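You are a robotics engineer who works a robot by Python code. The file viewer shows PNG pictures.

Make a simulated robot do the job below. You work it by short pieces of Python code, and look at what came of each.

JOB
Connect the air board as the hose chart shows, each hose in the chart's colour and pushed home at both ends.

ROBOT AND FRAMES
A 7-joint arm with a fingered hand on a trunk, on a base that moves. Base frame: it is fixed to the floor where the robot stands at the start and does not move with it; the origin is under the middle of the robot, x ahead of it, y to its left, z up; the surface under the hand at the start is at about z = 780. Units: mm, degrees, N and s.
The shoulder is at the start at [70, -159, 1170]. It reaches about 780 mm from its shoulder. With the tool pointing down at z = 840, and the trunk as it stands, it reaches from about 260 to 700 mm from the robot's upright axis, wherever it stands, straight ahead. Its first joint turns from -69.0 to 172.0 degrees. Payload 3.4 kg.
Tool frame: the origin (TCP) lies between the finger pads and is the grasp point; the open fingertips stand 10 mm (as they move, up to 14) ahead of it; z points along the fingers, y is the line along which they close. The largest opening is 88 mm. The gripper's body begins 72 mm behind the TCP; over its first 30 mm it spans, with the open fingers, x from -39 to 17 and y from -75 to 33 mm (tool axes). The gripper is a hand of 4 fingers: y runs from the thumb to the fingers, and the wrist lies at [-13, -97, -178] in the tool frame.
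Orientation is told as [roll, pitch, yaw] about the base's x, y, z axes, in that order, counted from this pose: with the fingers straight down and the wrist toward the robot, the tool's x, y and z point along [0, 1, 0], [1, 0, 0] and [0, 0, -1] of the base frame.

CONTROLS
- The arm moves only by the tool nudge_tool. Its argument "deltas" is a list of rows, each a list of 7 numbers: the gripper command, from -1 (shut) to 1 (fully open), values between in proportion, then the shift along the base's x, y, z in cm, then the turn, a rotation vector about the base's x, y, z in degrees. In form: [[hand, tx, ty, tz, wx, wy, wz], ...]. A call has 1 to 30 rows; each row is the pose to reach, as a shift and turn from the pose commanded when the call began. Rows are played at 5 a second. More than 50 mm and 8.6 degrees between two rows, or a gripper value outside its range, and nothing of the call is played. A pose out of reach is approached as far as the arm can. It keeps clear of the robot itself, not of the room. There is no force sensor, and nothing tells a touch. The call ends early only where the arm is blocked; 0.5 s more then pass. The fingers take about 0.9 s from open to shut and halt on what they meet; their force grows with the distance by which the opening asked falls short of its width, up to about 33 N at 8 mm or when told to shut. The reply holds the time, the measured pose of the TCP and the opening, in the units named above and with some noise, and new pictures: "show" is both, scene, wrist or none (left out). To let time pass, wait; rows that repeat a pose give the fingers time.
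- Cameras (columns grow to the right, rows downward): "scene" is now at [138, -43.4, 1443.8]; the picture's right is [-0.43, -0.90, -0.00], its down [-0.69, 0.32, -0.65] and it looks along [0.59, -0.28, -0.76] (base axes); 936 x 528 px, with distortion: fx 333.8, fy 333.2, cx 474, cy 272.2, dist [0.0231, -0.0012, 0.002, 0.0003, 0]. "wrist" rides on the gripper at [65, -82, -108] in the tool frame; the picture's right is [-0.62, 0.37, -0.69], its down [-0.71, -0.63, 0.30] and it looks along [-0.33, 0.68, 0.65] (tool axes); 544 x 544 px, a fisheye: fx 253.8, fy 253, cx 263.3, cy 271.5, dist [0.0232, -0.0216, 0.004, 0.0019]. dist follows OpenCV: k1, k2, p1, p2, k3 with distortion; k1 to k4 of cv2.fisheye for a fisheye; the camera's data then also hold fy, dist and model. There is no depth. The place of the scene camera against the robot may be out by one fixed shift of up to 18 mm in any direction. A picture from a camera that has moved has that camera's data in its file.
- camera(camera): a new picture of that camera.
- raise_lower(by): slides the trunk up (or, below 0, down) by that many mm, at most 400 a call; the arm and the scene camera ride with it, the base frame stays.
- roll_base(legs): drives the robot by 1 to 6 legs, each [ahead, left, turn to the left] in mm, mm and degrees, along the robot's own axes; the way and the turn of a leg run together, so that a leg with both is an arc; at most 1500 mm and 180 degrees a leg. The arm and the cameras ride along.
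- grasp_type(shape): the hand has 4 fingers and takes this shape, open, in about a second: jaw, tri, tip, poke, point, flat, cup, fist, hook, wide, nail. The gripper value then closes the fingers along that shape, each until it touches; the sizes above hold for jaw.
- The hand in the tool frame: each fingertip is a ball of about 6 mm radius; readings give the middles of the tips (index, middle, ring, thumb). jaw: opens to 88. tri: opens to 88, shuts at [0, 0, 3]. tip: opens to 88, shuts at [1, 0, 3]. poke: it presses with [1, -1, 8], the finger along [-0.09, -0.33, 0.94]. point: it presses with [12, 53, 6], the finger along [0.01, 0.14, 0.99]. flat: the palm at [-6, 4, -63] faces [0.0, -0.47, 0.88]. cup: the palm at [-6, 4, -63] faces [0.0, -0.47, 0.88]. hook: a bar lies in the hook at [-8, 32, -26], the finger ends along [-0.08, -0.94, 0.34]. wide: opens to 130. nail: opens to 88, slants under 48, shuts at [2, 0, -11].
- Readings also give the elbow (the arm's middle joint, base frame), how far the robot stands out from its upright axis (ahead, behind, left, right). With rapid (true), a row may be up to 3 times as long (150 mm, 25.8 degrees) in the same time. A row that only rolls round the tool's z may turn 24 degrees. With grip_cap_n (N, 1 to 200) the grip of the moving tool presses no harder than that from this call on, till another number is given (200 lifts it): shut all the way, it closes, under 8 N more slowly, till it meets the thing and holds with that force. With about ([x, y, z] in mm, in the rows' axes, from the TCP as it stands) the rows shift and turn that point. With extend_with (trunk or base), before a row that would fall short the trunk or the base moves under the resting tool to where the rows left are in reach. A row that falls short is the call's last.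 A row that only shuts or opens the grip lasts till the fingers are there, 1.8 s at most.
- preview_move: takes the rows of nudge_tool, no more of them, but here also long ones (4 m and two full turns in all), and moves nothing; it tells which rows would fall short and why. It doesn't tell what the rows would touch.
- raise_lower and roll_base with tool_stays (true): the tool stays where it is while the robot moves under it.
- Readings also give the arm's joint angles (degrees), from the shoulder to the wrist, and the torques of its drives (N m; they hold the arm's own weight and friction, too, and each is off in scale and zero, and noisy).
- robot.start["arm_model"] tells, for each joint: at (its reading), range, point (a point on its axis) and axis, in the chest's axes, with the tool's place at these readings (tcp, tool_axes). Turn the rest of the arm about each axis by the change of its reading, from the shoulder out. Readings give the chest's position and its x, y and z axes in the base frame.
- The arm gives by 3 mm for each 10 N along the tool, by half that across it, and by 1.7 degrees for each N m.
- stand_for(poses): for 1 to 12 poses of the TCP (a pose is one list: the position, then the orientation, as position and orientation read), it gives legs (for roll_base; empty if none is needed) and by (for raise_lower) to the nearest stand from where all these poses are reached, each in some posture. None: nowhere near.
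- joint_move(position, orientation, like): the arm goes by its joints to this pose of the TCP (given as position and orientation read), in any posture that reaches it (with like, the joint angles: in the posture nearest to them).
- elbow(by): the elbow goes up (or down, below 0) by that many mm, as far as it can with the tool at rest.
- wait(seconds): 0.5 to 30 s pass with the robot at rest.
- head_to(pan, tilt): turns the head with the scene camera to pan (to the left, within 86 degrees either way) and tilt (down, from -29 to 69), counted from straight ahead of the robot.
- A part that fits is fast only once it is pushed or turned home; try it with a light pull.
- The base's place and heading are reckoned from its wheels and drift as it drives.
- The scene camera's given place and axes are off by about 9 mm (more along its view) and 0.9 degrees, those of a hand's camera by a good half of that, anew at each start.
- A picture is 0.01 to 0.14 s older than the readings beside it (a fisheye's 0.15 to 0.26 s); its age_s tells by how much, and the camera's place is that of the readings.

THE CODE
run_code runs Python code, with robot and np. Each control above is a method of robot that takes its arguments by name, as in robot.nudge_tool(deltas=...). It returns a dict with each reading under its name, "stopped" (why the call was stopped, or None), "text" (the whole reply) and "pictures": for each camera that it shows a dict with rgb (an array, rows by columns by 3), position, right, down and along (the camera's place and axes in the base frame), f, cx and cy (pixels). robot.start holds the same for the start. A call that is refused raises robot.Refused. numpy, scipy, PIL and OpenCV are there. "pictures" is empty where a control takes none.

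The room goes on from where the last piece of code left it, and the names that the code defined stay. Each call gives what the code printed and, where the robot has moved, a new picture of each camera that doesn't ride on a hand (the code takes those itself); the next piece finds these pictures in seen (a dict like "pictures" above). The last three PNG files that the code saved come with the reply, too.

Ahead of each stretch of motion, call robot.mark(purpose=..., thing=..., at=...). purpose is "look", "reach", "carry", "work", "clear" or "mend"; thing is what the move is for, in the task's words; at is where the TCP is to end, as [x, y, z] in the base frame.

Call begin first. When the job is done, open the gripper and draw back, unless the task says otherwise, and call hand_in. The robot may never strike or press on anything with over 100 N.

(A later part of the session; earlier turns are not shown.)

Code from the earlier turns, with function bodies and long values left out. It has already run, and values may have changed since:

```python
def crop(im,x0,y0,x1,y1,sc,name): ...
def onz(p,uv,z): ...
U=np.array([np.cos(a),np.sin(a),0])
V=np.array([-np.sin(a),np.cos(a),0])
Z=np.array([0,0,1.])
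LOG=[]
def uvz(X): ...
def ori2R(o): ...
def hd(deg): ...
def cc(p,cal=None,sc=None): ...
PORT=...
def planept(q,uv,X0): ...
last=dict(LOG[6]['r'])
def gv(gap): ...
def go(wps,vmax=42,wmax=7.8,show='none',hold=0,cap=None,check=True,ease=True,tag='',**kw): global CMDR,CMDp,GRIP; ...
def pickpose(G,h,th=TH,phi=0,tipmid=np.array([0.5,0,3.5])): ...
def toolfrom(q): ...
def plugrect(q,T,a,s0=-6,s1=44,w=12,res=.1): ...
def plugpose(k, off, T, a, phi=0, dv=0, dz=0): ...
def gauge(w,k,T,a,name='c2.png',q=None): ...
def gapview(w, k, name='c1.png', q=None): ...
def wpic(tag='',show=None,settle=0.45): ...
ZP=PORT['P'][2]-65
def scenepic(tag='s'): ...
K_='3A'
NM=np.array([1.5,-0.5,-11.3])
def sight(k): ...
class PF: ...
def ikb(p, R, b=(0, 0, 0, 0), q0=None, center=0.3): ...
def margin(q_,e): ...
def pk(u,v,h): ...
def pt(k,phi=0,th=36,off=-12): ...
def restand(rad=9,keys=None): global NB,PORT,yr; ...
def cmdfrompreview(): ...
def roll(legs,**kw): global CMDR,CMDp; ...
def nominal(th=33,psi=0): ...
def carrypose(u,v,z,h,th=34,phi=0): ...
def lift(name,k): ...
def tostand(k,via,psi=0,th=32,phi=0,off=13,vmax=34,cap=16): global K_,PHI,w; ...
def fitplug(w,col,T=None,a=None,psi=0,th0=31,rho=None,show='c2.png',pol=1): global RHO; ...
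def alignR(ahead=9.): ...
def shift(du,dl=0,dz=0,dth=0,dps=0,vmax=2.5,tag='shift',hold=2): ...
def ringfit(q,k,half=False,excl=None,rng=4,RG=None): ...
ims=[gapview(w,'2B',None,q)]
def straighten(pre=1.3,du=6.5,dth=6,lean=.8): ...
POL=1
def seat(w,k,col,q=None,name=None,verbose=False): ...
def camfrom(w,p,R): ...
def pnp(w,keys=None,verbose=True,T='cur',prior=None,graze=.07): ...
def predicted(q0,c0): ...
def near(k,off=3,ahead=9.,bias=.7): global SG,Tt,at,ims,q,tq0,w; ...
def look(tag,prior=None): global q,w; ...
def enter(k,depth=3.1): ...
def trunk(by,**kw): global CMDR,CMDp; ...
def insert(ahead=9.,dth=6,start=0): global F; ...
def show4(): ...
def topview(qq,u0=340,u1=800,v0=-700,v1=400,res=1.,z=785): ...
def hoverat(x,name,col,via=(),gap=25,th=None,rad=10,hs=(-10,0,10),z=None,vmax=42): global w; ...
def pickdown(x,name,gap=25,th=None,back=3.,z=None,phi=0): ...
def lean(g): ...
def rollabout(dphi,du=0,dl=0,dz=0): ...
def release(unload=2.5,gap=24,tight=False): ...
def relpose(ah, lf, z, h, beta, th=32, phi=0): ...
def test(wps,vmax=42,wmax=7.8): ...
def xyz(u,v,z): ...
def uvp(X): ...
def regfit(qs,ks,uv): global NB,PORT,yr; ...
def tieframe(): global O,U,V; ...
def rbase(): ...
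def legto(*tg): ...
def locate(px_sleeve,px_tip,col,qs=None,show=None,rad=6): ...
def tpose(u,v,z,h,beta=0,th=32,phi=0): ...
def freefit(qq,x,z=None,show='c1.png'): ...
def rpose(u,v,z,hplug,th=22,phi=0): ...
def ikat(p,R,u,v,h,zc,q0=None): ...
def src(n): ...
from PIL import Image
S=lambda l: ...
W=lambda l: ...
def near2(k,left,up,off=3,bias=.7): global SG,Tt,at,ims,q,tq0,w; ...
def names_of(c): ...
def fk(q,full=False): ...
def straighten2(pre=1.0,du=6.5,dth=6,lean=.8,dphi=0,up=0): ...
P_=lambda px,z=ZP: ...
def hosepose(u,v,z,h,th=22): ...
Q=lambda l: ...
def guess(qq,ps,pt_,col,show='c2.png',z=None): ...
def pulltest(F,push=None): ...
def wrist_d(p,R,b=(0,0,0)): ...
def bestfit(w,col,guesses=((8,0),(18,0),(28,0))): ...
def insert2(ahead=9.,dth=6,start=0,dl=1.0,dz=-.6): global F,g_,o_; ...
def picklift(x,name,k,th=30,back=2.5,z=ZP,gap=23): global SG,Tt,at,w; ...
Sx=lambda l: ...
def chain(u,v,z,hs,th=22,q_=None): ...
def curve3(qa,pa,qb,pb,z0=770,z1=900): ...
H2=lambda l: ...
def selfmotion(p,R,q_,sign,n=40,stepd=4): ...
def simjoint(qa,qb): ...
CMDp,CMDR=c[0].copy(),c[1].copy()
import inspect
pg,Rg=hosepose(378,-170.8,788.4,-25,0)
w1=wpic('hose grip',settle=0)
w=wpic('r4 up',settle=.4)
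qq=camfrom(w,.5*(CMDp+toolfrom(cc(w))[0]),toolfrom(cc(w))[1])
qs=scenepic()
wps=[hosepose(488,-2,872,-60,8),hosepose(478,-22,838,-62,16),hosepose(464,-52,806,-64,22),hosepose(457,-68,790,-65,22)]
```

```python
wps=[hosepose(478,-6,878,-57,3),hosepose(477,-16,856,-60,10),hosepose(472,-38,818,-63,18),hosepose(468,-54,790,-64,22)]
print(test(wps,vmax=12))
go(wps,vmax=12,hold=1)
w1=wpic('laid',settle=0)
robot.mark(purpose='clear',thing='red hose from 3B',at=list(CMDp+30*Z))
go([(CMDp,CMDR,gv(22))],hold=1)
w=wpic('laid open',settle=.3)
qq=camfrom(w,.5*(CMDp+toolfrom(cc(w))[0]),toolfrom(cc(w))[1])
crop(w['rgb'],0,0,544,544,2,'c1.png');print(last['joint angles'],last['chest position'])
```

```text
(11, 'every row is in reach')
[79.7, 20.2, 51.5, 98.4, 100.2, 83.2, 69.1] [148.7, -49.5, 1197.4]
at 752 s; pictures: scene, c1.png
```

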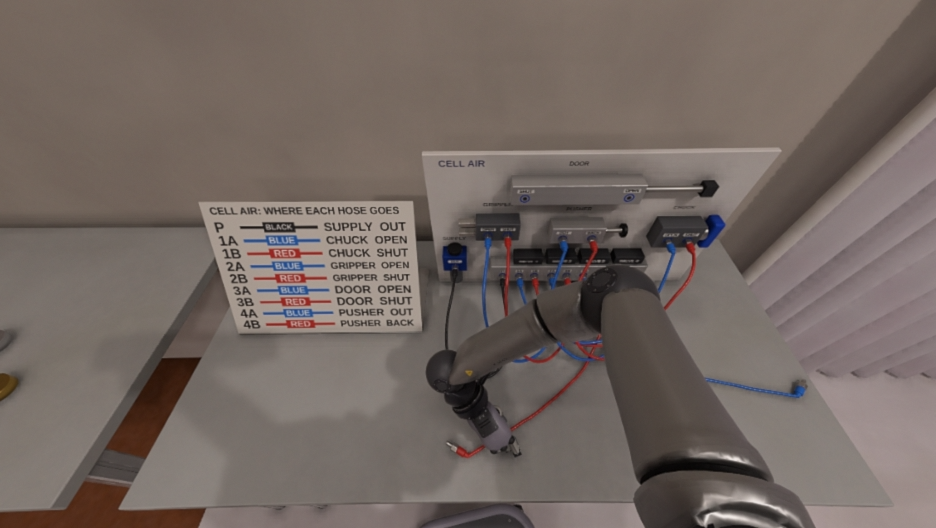

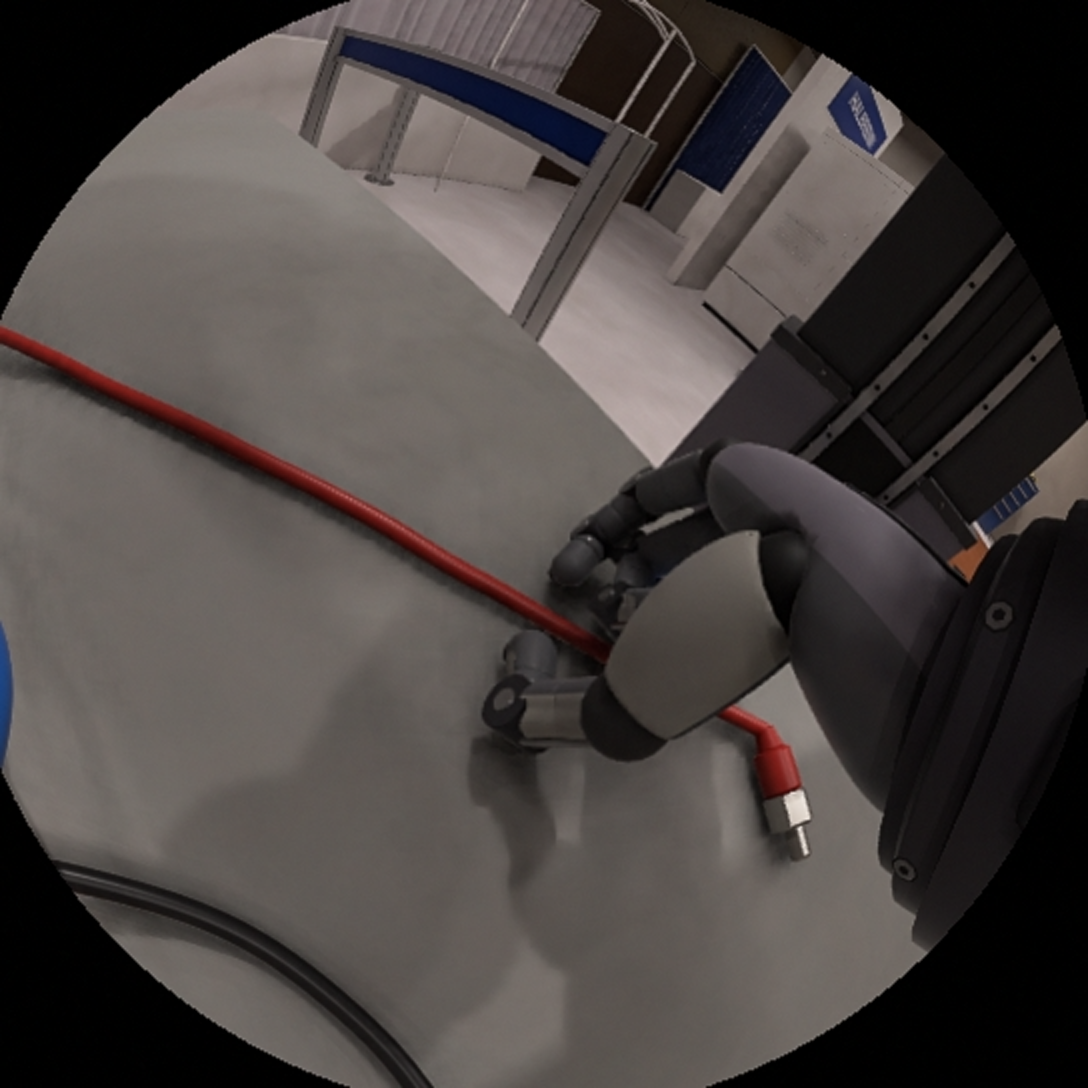

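```python
COL='red'
x=guess(qq,(389,385),(400,429),'red')
T_,a_=freefit(qq,x)
name='red hose from 3B, plug for DOOR SHUT'
pg,Rg=pickpose(xyz(x[0],x[1],ZP-1.0)-3*hd(x[2]),x[2],29,0,tipmid=NM)
via=[(CMDp+20*Z,CMDR),hosepose(462,-35,826,-25,24),hosepose(445,-12,830,20,27)]
print(test(via+[(pg+45*Z-18*hd(x[2]),Rg)]),test(via+[(pg+45*Z-18*hd(x[2]),Rg),(pg,Rg)]))
print(chain(x[0],x[1],790,[-60,-20,20,x[2]],th=29),chain(x[0]-6,x[1]-16,833,[-60,-20,20,x[2]],th=29))
```

```text
plug [433.2  36.2  61.7] 0.3
fit [-0.   0.   1.3 -0.3  0.1 23. ] cost 3.7 tip [445.8  63.5 786.9] sleeve [432.1  36.8 787.3] heading 62.9 pitch -0.9
(17, 'every row is in reach') (18, 'every row is in reach')
-60: 22/j2 -20: 13/j2 20: 12/j2 61: 15/j6 -60: 26/j2 -20: 15/j2 20: 11/j2 61:  7/j4
at 752 s; pictures: scene, c2.png, c1.png
```

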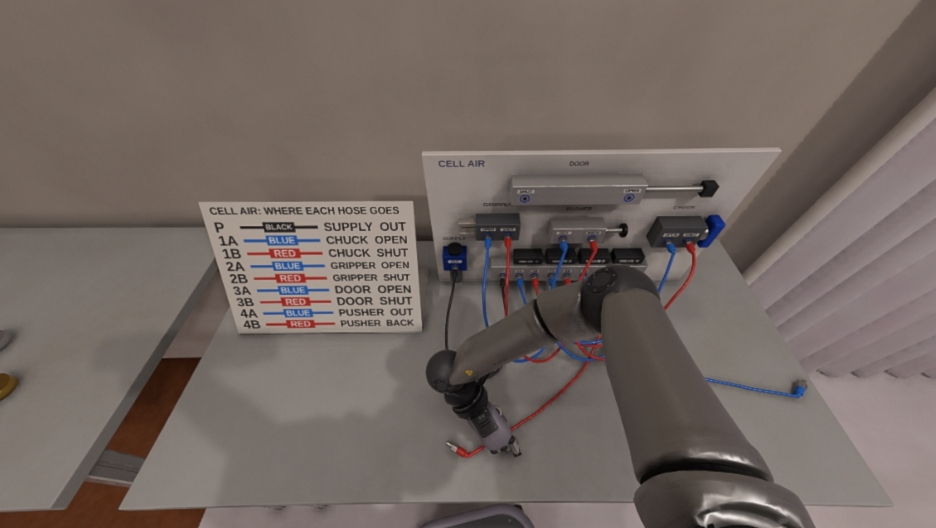

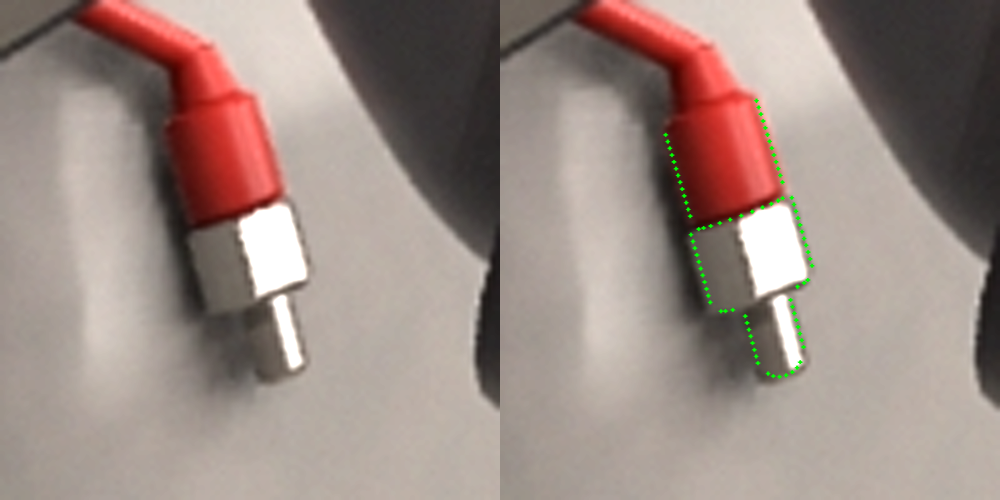

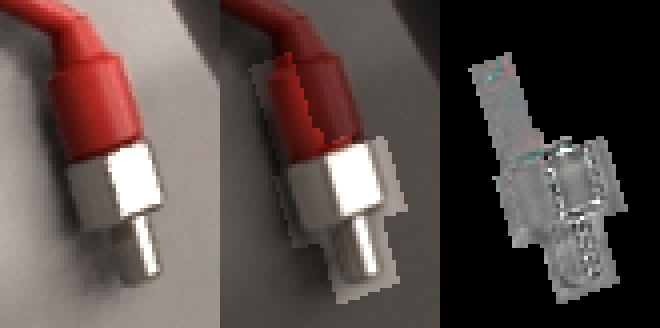

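```python
x=hoverat(np.array([432.8,36.4,62.3]),name,COL,via=via,th=29,gap=23,rad=6,hs=(-5,0,5),vmax=30)
qq=camfrom(w,.5*(CMDp+toolfrom(cc(w))[0]),toolfrom(cc(w))[1]);T_,a_=freefit(qq,x)
print(uvz(np.array(last['position'])-CMDp),uvz(toolfrom(cc(w))[0]-CMDp),last['joint angles'])
crop(w['rgb'],120,200,400,480,3,'w0.png')
```

```text
plug [432.   36.7  62. ] 0.37
fit [ 0.  -0.   0.4 -0.4  0.2 -1.1] cost 3.3 tip [447.6  62.6 786. ] sleeve [433.2  36.3 786. ] heading 61.2 pitch 0.1
[-0.1 -0.5 -0. ] [-0.2 -0.5  1.8] [89.5, -13.1, 23.6, 137.2, 30.5, 97.6, 42.2]
at 756 s; pictures: scene, c2.png, c1.png, w0.png
```

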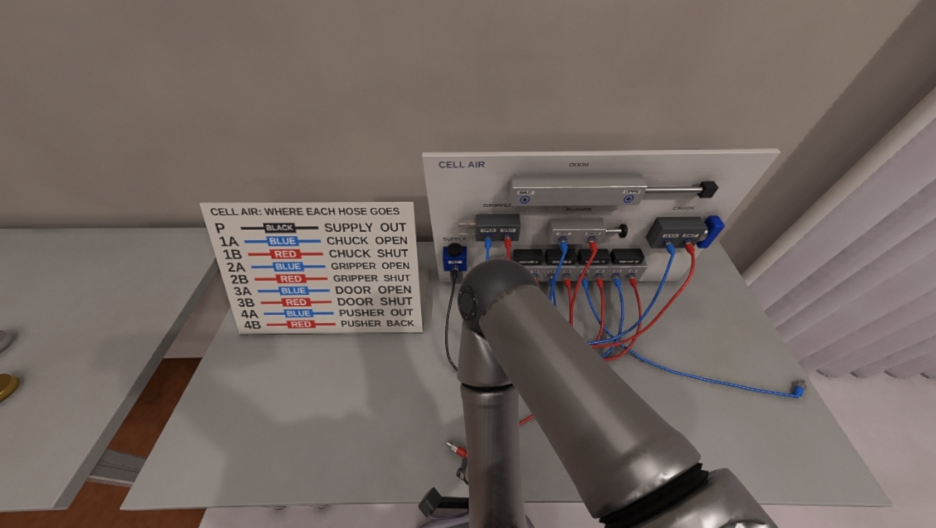

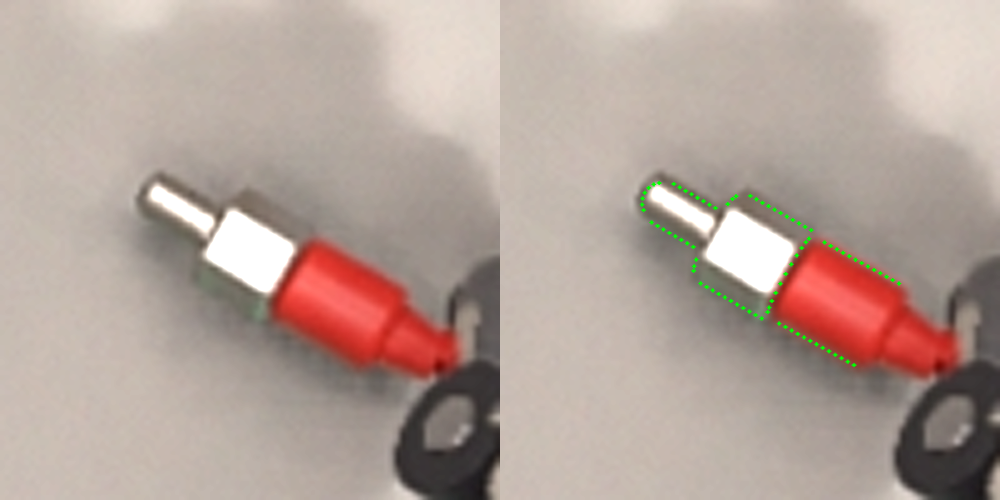

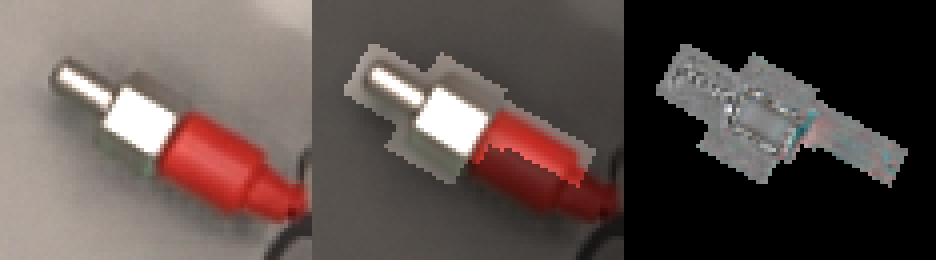

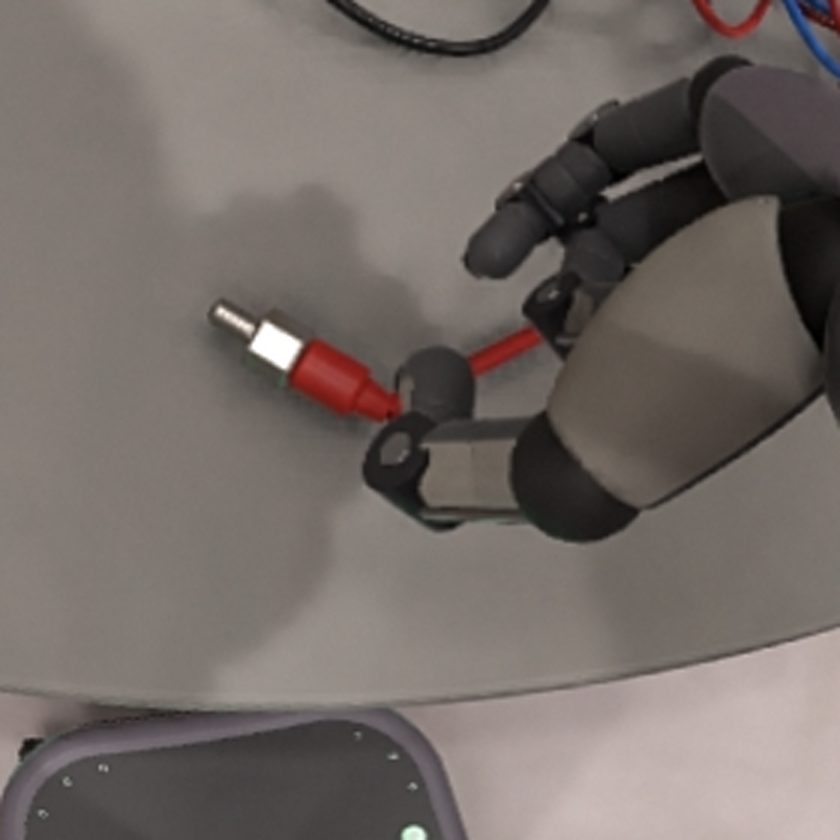

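```python
x=np.array([432.6,36.5,61.6])
ok=picklift(x,name,'DS',th=29,back=2.4,z=ZP-.6);print(ok,last['joint angles'])
```

```text
lag [0.1 0.  1.2]
gripped 7.9 [2.9, 7.5, -9.8] [2.4, -13.2, -11.7]
lifted fg 6.8
8 0 fit [ 0.8  0.2  2.2  0.4  1.3 -2.5] cost 3.7 | depth by y -1.7 by z 1.4 -> -1.6 | T [32.7 -2.4 -9.4] G [  3.4  -2.7 -14.4] s 29.7 th 9.7 psi 0.6
18 0 fit [ 1.1  0.   4.7  1.2  3.7 -1.8] cost 3.7 | depth by y -4.3 by z -0.4 -> -3.2 | T [32.6 -1.2 -8. ] G [  3.7  -2.  -14.1] s 29.5 th 12.0 psi 1.5
28 0 fit [  0.5   0.    3.8  -1.3 -11.3 -34.5] cost 3.9 | depth by y -5.0 by z -3.6 -> -3.9 | T [30.2 -5.  -4.7] G [  3.8  -2.  -12.2] s 27.7 th 15.8 psi -6.1
fit [ 0.8  0.2  2.2  0.4  1.3 -2.5] cost 3.7 | depth by y -1.7 by z 1.4 -> -1.6 | T [32.7 -2.4 -9.4] G [  3.4  -2.7 -14.4] s 29.7 th 9.7 psi 0.6
True [84.4, -10.8, 24.3, 129.3, 28.3, 95.9, 37.0]
at 760 s; pictures: scene, c2.png
```

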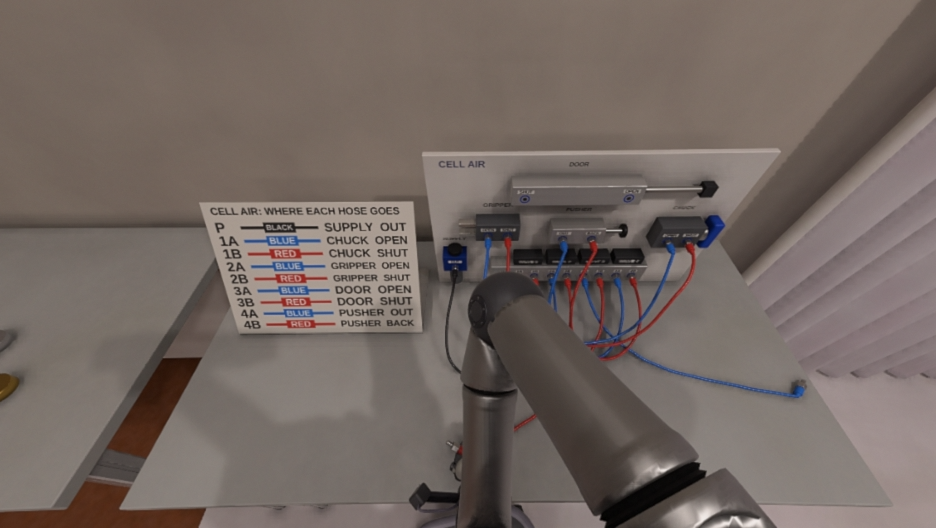

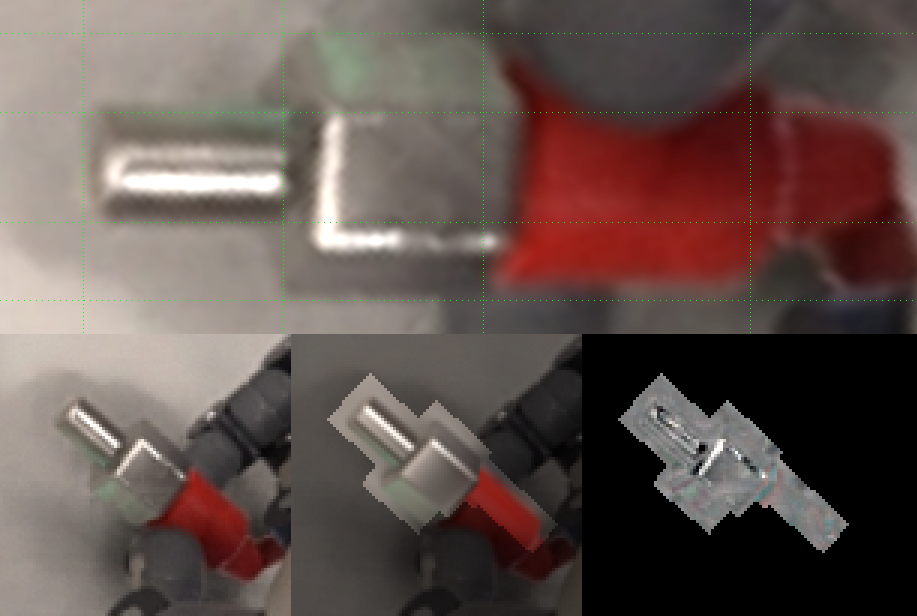

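```python
via=[tpose(452,-10,850,22,0,th=26),tpose(490,-100,920,-20,0,th=22),tpose(555,-140,1010,-22,0,th=20),tpose(655,-105,1085,-6,0,th=18)]
T0_,a0_=nominal(16,0);p1,R1=plugpose('DS',15,T0_,a0_,0)
print(test(via+[(p1-16*NB,R1),(p1,R1)],vmax=32))
q_=np.array(last['joint angles'])
for pp in via+[(p1,R1)]:
    q_,e=ikb(*pp,q0=q_);print(margin(q_,e),q_.round(0))
qs=scenepic()
for u_ in (825,835,845): print(u_,[uvp(planept(qs,p_,xyz(u_,0,0),NB)).round(0) if False else None for p_ in [(480,152)]])
for px_ in [(424,154),(480,153),(600,152),(778,151),(424,151)]:
    r0=qs['position'];d0=onz(qs,[px_],1100)[0]-r0
    print(px_,[uvp(r0+d0*(u_-uvp(r0)[0])/(uvz(d0)[0])).round(0).tolist() for u_ in (825,835,845)])
```

```text
(22, 'every row is in reach')
 13/j4 [ 95.  -5.  37. 131.  64.  91.  52.]
 11/j4 [117.  15.  34. 133.  95.  77.  50.]
 13/j4 [138.  29.  30. 131. 102.  84.  24.]
 26/j6 [141.  27.  35. 112. 102.  89.  -8.]
 29/j6 [130.  21.  37.  88. 100.  86. -26.]
825 [None]
835 [None]
845 [None]
(424, 154) [[825.0, 100.0, 1153.0], [835.0, 101.0, 1147.0], [845.0, 103.0, 1141.0]]
(480, 153) [[825.0, 2.0, 1155.0], [835.0, 2.0, 1149.0], [845.0, 2.0, 1142.0]]
(600, 152) [[825.0, -205.0, 1156.0], [835.0, -209.0, 1150.0], [845.0, -213.0, 1144.0]]
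(778, 151) [[825.0, -503.0, 1155.0], [835.0, -513.0, 1149.0], [845.0, -522.0, 1143.0]]
(424, 151) [[825.0, 99.0, 1159.0], [835.0, 101.0, 1153.0], [845.0, 102.0, 1147.0]]
at 760 s; pictures: scene
```

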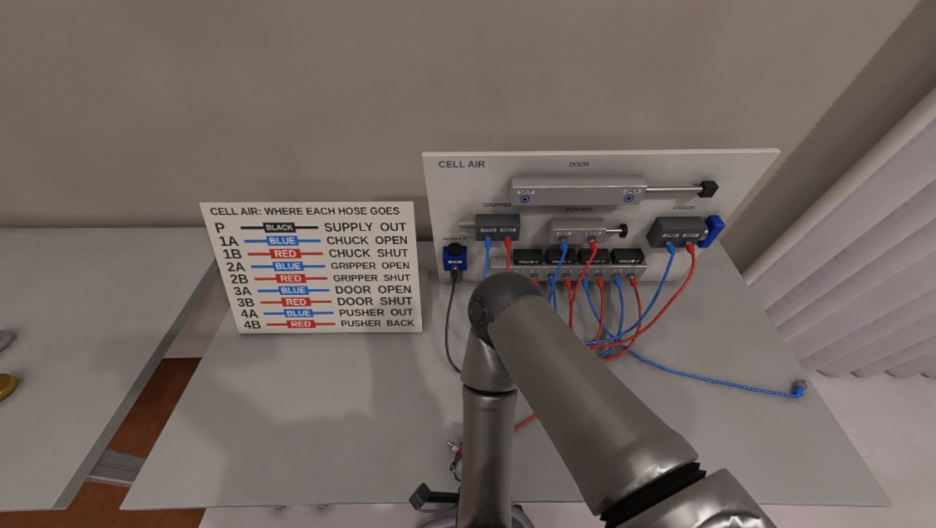

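```python
tostand('DS',via,psi=0,th=16,phi=0,cap=15,vmax=28,off=15)
Tt,at,SG=bestfit(w,COL,((-5,0),(3,0),(10,0),(18,0),(28,0))); q=gauge(w,K_,Tt,at,name='c1.png')
crop(w['rgb'],0,0,544,544,2,'w0.png')
```

```text
fg 5.9 [3.2, 7.3, -10.0] [1.3, -11.7, -13.2] lag [-0.4  0.1 -1.3]
-5 0 fit [ 0.6 -0.2  5.4  0.5  1.7 -8. ] cost 5.1 | depth by y -5.5 by z -1.7 -> -4.0 | T [31.7 -1.4 -8.8] G [  4.   -1.8 -13.8] s 28.2 th 10.2 psi 0.7
3 0 fit [ 1.7 -0.2  3.1  0.7 -6.8 -8.5] cost 4.8 | depth by y -4.6 by z -0.9 -> -3.4 | T [ 33.7  -4.6 -12. ] G [  4.2  -2.  -14. ] s 29.6 th 3.9 psi -5.1
10 0 fit [ 0.7 -0.2  3.3  0.5  0.2 -7.7] cost 5.1 | depth by y -3.5 by z 0.3 -> -2.7 | T [32.1 -2.3 -9.7] G [  3.7  -2.2 -14.3] s 28.8 th 9.2 psi -0.3
18 0 fit [ 0.7 -0.2  4.   0.5  1.  -7.8] cost 5.1 | depth by y -4.1 by z -0.4 -> -3.1 | T [32.  -1.9 -9.3] G [  3.8  -2.1 -14.1] s 28.6 th 9.7 psi 0.3
28 0 fit [ 0.9 -0.2  3.4  0.5  0.  -8. ] cost 5.1 | depth by y -3.7 by z 0.1 -> -2.8 | T [32.2 -2.4 -9.8] G [  3.7  -2.2 -14.2] s 28.9 th 8.9 psi -0.4
fit [ 1.7 -0.2  3.1  0.7 -6.8 -8.5] cost 4.8 | depth by y -4.6 by z -0.9 -> -3.4 | T [ 33.7  -4.6 -12. ] G [  4.2  -2.  -14. ] s 29.6 th 3.9 psi -5.1
pnp DS 0.88 (0.0,0.0) | d [-1.46 -0.28  0.  ] [ 0.    0.05 -0.04]
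tip to port DS: before face 18.0, left 0.6, up 7.0; axis left 4.9 deg, up 12.0 deg
at 766 s; pictures: scene, c2.png, c1.png, w0.png
```

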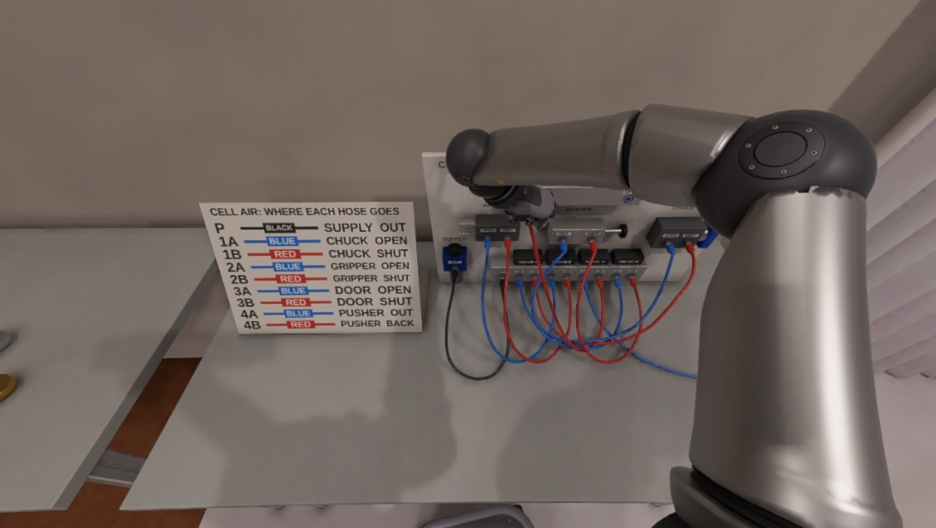

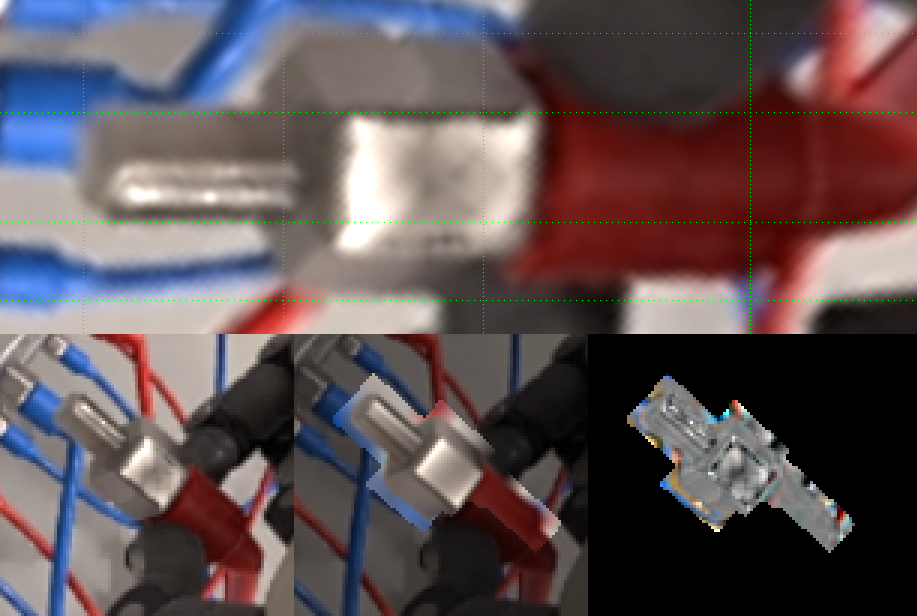

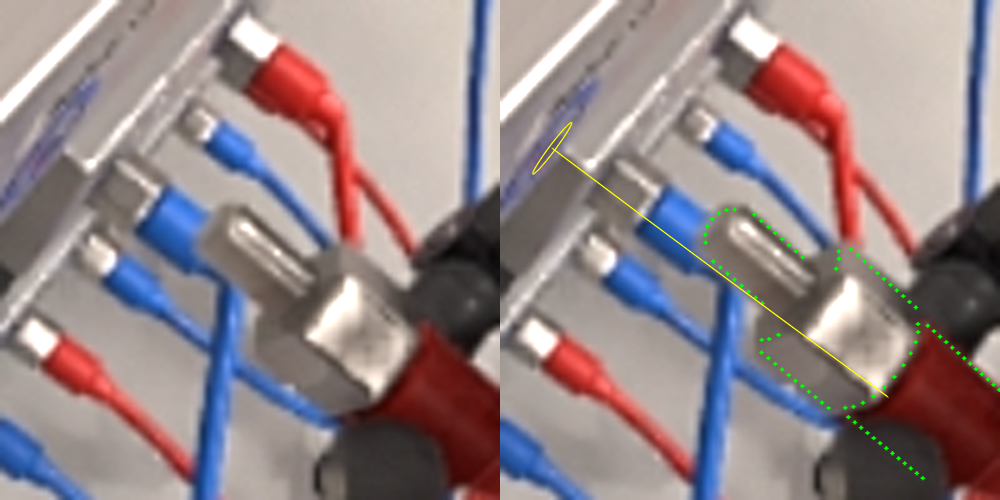

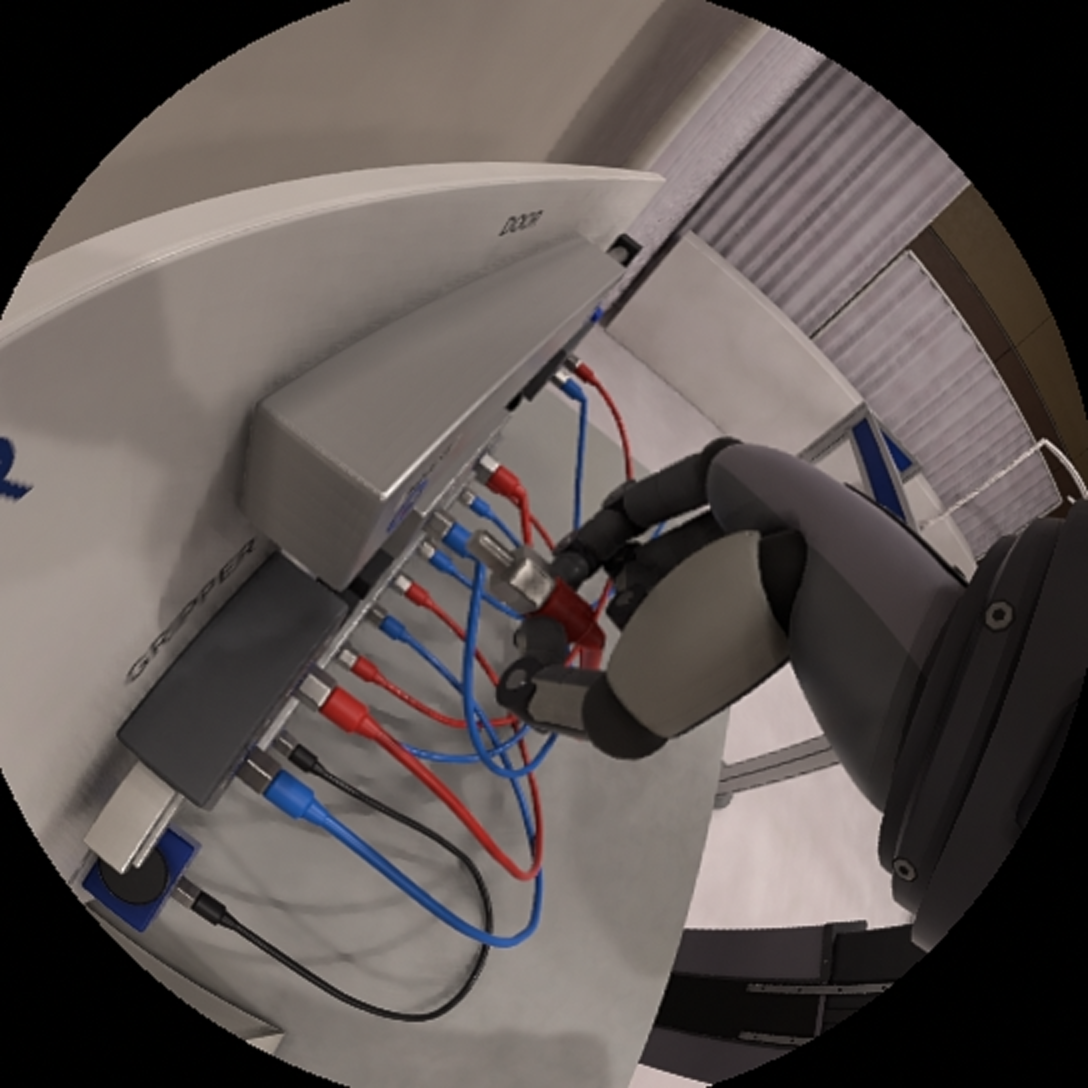

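```python
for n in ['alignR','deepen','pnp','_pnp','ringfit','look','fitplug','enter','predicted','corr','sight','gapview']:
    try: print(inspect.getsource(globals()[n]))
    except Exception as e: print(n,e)
Tt,at,SG=fitplug(w,COL,psi=0,th0=10); q=gauge(w,K_,Tt,at,name='c1.png');print(uvp(q['position']))
```

```text
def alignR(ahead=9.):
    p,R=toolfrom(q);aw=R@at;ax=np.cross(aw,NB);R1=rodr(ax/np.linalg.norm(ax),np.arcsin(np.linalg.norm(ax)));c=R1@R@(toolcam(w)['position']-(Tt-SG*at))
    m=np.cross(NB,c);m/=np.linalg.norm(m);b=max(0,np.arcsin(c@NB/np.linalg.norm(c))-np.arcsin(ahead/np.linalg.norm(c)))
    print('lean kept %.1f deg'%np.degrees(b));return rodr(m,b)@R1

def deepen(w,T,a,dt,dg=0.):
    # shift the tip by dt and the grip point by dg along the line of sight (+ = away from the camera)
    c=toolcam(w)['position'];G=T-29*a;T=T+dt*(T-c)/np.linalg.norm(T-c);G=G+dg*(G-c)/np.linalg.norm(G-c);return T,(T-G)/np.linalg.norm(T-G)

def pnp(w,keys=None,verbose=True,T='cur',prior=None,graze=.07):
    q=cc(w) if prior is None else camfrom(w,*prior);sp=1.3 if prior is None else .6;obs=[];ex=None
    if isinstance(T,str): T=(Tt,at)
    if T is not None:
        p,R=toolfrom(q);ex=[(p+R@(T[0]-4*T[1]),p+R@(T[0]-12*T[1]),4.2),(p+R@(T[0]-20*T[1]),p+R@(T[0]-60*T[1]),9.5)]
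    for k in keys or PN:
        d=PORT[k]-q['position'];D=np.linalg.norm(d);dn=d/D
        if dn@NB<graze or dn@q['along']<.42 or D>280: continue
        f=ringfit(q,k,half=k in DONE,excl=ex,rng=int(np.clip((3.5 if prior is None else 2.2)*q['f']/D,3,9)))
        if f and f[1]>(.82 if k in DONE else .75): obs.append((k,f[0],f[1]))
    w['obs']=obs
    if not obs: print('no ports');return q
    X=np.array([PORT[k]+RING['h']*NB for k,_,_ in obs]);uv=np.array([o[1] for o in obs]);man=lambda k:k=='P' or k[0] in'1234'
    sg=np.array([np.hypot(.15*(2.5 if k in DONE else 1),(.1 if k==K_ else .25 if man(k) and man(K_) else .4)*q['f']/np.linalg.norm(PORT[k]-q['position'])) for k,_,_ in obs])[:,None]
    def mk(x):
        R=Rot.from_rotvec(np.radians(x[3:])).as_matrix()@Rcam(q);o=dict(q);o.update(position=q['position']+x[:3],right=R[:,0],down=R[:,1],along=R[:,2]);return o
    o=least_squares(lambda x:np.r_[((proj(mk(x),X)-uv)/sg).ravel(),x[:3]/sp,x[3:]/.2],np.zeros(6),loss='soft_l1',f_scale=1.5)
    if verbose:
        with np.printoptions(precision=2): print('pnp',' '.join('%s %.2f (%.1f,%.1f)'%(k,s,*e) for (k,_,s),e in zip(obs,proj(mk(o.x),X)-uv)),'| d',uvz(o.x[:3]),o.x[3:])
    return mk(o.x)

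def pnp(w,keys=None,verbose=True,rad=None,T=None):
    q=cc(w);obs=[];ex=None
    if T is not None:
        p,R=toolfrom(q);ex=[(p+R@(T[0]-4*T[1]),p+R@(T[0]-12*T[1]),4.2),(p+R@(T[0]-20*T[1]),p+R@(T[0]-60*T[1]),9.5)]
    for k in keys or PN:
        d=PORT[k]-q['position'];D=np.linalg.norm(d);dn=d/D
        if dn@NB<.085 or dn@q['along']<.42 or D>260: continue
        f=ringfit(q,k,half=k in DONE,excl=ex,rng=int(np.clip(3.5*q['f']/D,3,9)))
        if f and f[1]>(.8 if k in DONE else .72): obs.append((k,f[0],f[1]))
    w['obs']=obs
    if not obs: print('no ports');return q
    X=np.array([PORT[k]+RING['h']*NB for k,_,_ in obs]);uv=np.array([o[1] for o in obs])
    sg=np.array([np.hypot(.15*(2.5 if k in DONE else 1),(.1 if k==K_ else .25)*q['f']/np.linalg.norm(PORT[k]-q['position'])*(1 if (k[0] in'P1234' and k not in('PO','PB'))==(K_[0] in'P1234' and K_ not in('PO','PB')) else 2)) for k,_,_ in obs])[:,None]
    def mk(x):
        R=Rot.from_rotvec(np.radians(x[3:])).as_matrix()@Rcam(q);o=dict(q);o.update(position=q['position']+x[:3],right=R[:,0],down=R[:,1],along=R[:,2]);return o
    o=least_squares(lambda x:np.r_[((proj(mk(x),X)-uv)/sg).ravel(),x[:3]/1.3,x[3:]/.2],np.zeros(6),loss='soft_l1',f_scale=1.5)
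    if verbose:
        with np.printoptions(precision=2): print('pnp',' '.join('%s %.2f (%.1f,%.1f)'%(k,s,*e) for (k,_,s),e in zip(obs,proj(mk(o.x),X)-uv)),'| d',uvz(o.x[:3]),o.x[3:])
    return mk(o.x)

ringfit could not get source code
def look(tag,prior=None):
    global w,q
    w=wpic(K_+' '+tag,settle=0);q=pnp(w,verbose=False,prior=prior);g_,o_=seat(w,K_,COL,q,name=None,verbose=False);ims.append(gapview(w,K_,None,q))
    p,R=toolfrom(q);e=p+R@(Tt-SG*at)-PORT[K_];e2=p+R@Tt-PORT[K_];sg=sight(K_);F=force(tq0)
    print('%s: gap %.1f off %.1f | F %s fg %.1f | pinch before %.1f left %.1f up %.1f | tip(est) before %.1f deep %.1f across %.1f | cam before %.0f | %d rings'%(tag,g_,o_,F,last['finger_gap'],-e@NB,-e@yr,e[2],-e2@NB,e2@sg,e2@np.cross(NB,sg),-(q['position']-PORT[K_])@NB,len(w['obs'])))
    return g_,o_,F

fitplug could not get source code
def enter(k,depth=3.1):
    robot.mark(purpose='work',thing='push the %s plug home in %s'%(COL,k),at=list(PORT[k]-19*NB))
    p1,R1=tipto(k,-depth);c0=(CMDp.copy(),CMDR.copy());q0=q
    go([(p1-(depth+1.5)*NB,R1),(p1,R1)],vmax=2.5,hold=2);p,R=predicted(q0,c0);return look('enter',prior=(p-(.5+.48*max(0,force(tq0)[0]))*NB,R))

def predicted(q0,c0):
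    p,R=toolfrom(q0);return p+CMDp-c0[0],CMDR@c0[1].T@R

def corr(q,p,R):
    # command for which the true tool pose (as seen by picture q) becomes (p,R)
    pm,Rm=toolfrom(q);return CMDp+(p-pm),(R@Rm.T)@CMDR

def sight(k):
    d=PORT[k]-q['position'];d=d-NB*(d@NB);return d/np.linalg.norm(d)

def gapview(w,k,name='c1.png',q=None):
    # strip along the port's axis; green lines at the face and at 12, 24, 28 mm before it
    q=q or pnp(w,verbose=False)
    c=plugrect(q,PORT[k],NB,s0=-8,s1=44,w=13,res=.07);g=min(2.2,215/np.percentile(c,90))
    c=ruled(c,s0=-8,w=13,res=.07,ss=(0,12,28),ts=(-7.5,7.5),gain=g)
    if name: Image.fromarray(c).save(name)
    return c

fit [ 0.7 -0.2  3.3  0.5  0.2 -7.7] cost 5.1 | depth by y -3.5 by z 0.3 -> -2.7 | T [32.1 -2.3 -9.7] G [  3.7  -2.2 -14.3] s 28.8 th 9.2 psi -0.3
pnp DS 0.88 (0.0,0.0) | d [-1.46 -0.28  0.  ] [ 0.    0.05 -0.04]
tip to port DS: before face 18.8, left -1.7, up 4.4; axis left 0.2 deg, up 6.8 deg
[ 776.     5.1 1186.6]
at 766 s; pictures: c2.png, c1.png
```

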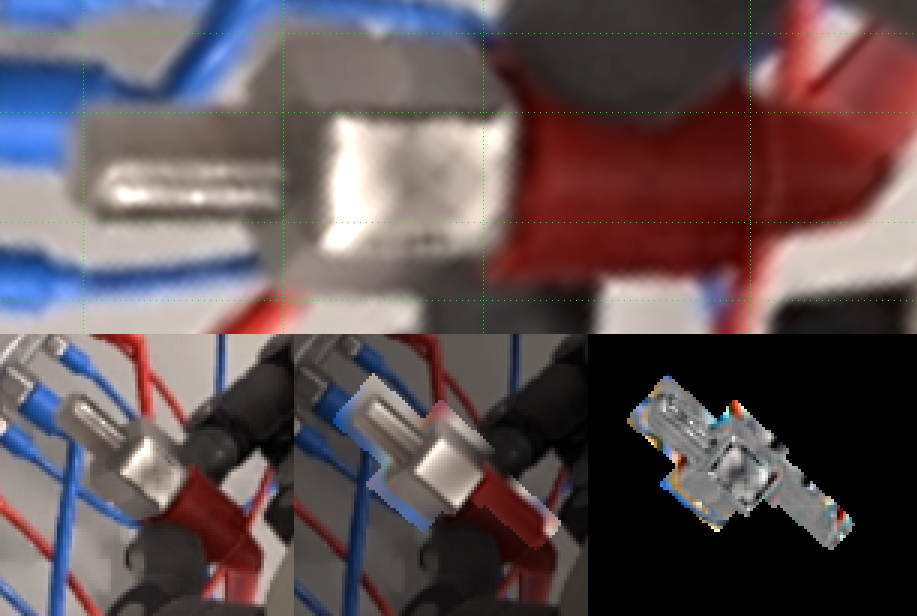

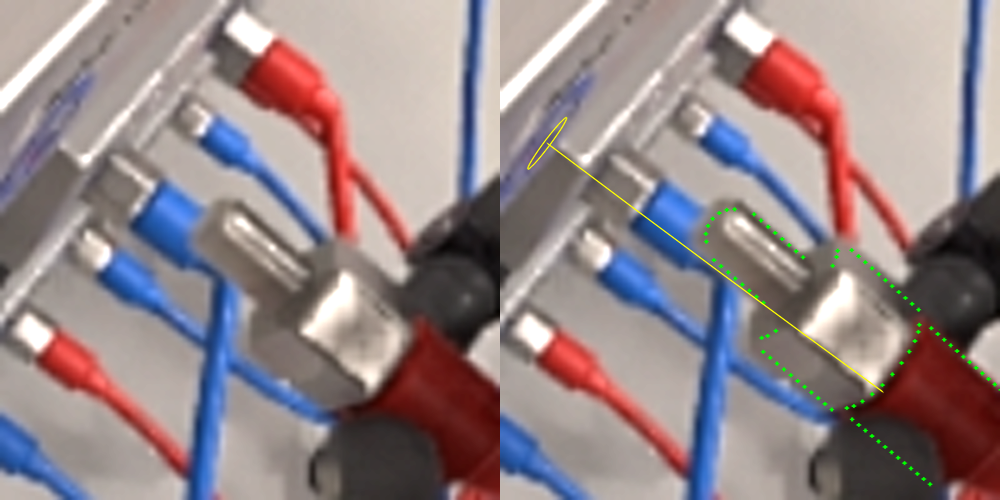

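```python
import io,contextlib,re
sv=(Tt.copy(),at.copy(),SG,RHO,POL)
cols={'P':'black','SO':'black'}
for i,p in enumerate(LOG):
    t=str(p.get('tag'))
    if t.endswith(' near') and i>100:
        k=t.split()[0];col=cols.get(k,'blue' if k in('1A','2A','3A','4A','CO','GO','PO') else 'red')
        best=None
        for th0 in (8,20,30):
            f=io.StringIO()
            try:
                with contextlib.redirect_stdout(f): r_=fitplug(p,col,psi=0,th0=th0,show=None)
                c=float(re.search(r'cost ([\d.]+)',f.getvalue()).group(1))
                if best is None or c<best[0]: best=(c,r_)
            except Exception as e: pass
        if best is None: continue
        T_,a_,s_=best[1];R_=ori2R(p['r']['orientation']);xx=R_[:,0];hh=np.degrees(np.arctan2(xx@V,xx@U))
        print(i,t,'th in hand %.0f psi %.0f s %.0f| hand th %.0f'%(np.degrees(np.arctan2(a_[2],a_[0])),np.degrees(np.arcsin(a_[1])),s_,np.degrees(np.arcsin(xx[2]))),'lean up %.0f'%np.degrees(np.arcsin((R_@a_)[2])),[str(LOG[j]['tag']).split(' ',1)[-1] for j in range(i+1,min(i+8,len(LOG))) if str(LOG[j]['tag']).startswith(k+' ')])
Tt,at,SG,RHO,POL=sv
```

```text
114 2B near th in hand 19 psi -3 s 30| hand th 27 lean up 8 ['enter', 'straighten', 'wig', 'pull']
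122 P near th in hand 22 psi -0 s 31| hand th 27 lean up 4 ['enter', 'straighten', 'wig', 'pull']
130 SO near th in hand 21 psi -1 s 28| hand th 21 lean up 3 ['enter', 'straighten', 'wig', 'wig', 'pull']
139 4A near th in hand 24 psi -2 s 32| hand th 28 lean up 4 ['enter', 'straighten', 'wig', 'pull']
147 2A near th in hand 24 psi -2 s 34| hand th 28 lean up 4 ['enter', 'straighten', 'wig', 'wig', 'pull']
157 3B near th in hand 17 psi -3 s 31| hand th 27 lean up 9 ['enter', 'straighten', 'wig', 'wig', 'wig', 'wig', 'wig']
193 4B near th in hand 20 psi -5 s 33| hand th 28 lean up 9 ['enter', 'straighten', 'wig', 'pull']
217 1A near th in hand 22 psi -3 s 33| hand th 28 lean up 6 ['enter', 'straighten', 'slipped', 'open']
232 1A near th in hand 12 psi -10 s 33| hand th 25 lean up 12 ['near b', 'near c', 'near c', 'near', 'enter', 'straighten', 'wig']
236 1A near th in hand 13 psi -7 s 33| hand th 25 lean up 11 ['enter', 'straighten', 'wig', 'wig', 'wig', 'wig', 'pull']
256 CO near th in hand 34 psi 0 s 35| hand th 34 lean up 1 ['enter', 'straighten', 'wig', 'wig', 'pull']
267 GO near th in hand 18 psi 0 s 29| hand th 19 lean up 1 ['enter', 'straighten', 'wig', 'wig', 'pull']
284 CS near th in hand 14 psi -2 s 32| hand th 23 lean up 9 ['enter', 'straighten', 'wig', 'wig', 'pull', 'pull2']
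297 GS near th in hand 18 psi -2 s 32| hand th 25 lean up 7 ['enter', 'miss', 'near', 'enter', 'hop -4.4', 'straighten', 'wig']
300 GS near th in hand 19 psi -5 s 31| hand th 24 lean up 6 ['enter', 'hop -4.4', 'straighten', 'wig', 'wig', 'pull']
319 PB near th in hand 20 psi -6 s 33| hand th 29 lean up 10 ['enter', 'straighten', 'wig', 'wig', 'pull']
335 PO near th in hand 29 psi -3 s 33| hand th 30 lean up 1 ['enter', 'straighten', 'wig', 'pull']
at 766 s; pictures: none, as the robot has not moved
```

```python
def colof(k): return 'black' if k in('P','SO') else 'blue' if k in('1A','2A','3A','4A','CO','GO','PO','DO') else 'red'
def sleeveoff(w,q,k):
    col=colof(k);res=.1;c=plugrect(q,PORT[k],NB,s0=15,s1=25,w=14,res=res).astype(float)
    ch=c[...,2]-.5*(c[...,0]+c[...,1]) if col=='blue' else c[...,0]-.5*(c[...,1]+c[...,2])
    ch=ch/(c.sum(2)+30);pr=ch.mean(1);t=(np.arange(len(pr))-(len(pr)-1)/2)*res
    i0=np.argmax(pr*(abs(t)<4));h=.5*pr[i0];a=i0
    while a>0 and pr[a]>h:a-=1
    b=i0
    while b<len(pr)-1 and pr[b]>h:b+=1
    return .5*(t[a]+t[b]),t[b]-t[a]
sg=sight('DS')
for k in ('GO','GS','PO','PB','2A','2B','1B','3A','CO','CS'):
    d=PORT[k]-20*NB-q['position'];D=np.linalg.norm(d);d/=D;n=np.cross(NB,d);n/=np.linalg.norm(n)
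    print(k,'dist %.0f'%D,'off %.2f width %.1f'%sleeveoff(w,q,k),'sens %.2f'%(n@sg))
print('same at PO stand');w_=LOG[334];K_='PO';q_=pnp(w_,T=None);K_='DS'
for k in ('GS','PB','2A','2B','1B','3A','CO','CS'): print(k,'off %.2f width %.1f'%sleeveoff(w_,q_,k))
Image.fromarray(np.vstack([np.hstack([gapview(w,k,None,q) for k in ks]) for ks in (('GO','GS'),('PO','PB'))])).save('c1.png')
```

```text
GO dist 199 off -0.80 width 12.9 sens -0.55
GS dist 207 off -0.30 width 12.9 sens -0.38
PO dist 273 off -0.20 width 12.1 sens 0.01
PB dist 315 off -1.05 width 14.6 sens 0.15
2A dist 376 off 0.80 width 12.1 sens -0.21
2B dist 394 off 0.75 width 12.2 sens -0.13
1B dist 359 off 1.25 width 12.6 sens -0.30
3A dist 416 off 0.40 width 12.3 sens -0.05
CO dist 452 off 0.05 width 10.6 sens 0.37
CS dist 487 off 0.00 width 10.3 sens 0.41
same at PO stand
pnp 1A 0.93 (-0.2,-0.0) 1B 0.90 (-0.2,0.1) 2A 0.95 (0.1,0.4) 2B 0.91 (0.5,0.1) GS 0.96 (0.5,-0.9) PO 0.95 (0.0,-0.0) PB 0.92 (-0.4,0.1) DO 0.96 (-0.0,-0.2) | d [ 0.61 -1.07 -0.48] [ 0.07  0.15 -0.04]
GS off -0.65 width 13.2
PB off -0.35 width 12.6
2A off -0.10 width 12.7
2B off -0.15 width 12.6
1B off 0.30 width 12.9
3A off -0.85 width 11.6
CO off -0.90 width 11.9
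CS off -0.60 width 11.3
at 766 s; pictures: c1.png
```

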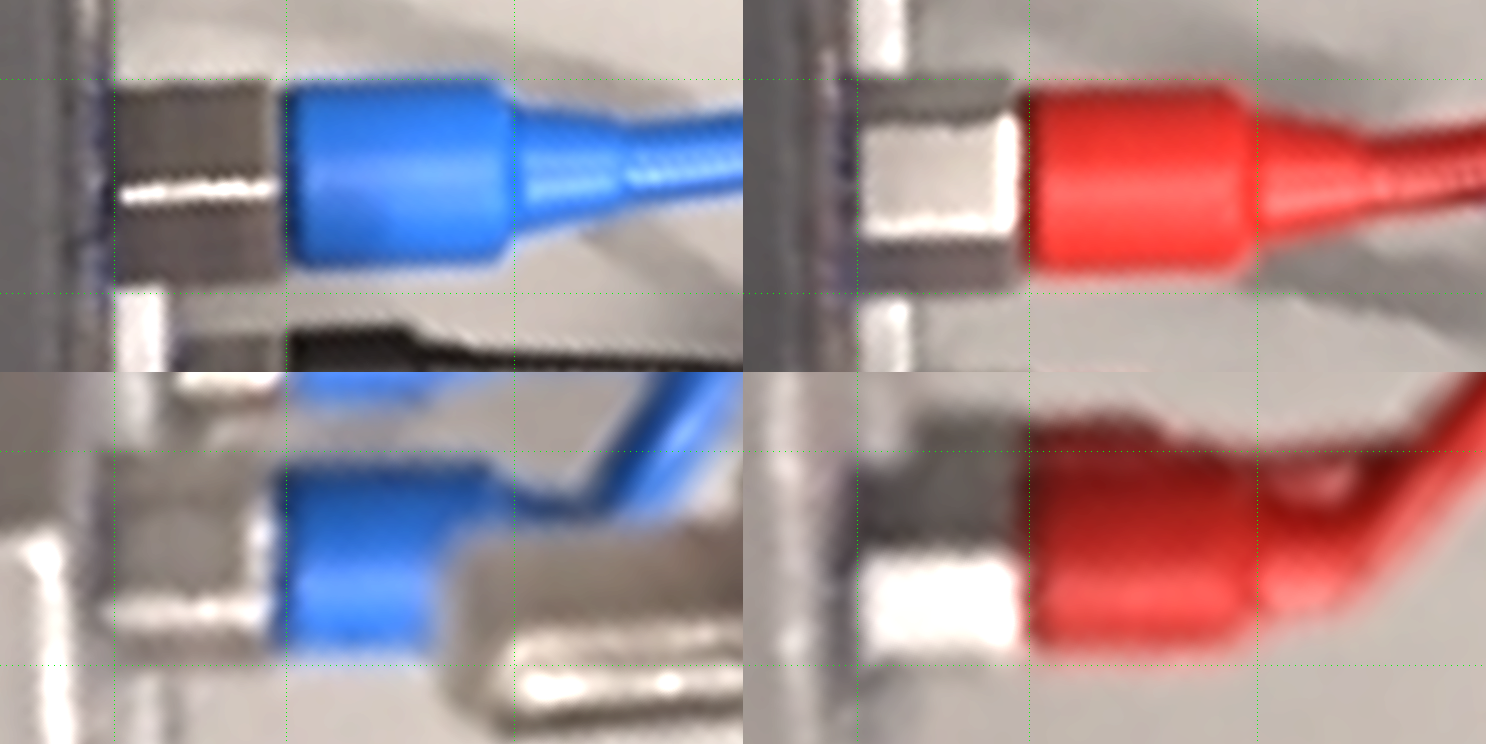

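```python
near('DS',ahead=17)
print(uvp(q['position']),last['fingertips'][0],last['fingertips'][3],last['finger_gap'],last['joint angles'])
gauge(w,K_,Tt,at,name='c1.png',q=q);Image.fromarray(ims[-1]).save('w0.png')
```

```text
lean kept 11.1 deg
fit [ 0.9  0.   2.5  0.2 -6.4 -9.9] cost 5.0 | depth by y -4.9 by z -0.7 -> -3.5 | T [ 33.6  -4.  -11.2] G [  4.2  -2.1 -14.2] s 29.7 th 5.6 psi -3.7
depth change -2.6
pnp GO 0.88 (0.2,0.1) | d [-0.36 -0.07 -0.02] [ 0.01  0.14 -0.02]
tip to port DS: before face 2.8, left 1.0, up 1.1; axis left 9.4 deg, up 10.1 deg
[ 774.5    7.5 1182. ] [3.2, 7.3, -10.0] [2.3, -12.5, -12.3] 5.8 [125.2, 27.7, 44.6, 90.5, 86.4, 86.5, -28.7]
tip to port DS: before face 2.8, left 1.0, up 1.1; axis left 9.4 deg, up 10.1 deg
at 767 s; pictures: scene, c2.png, c1.png, w0.png
```

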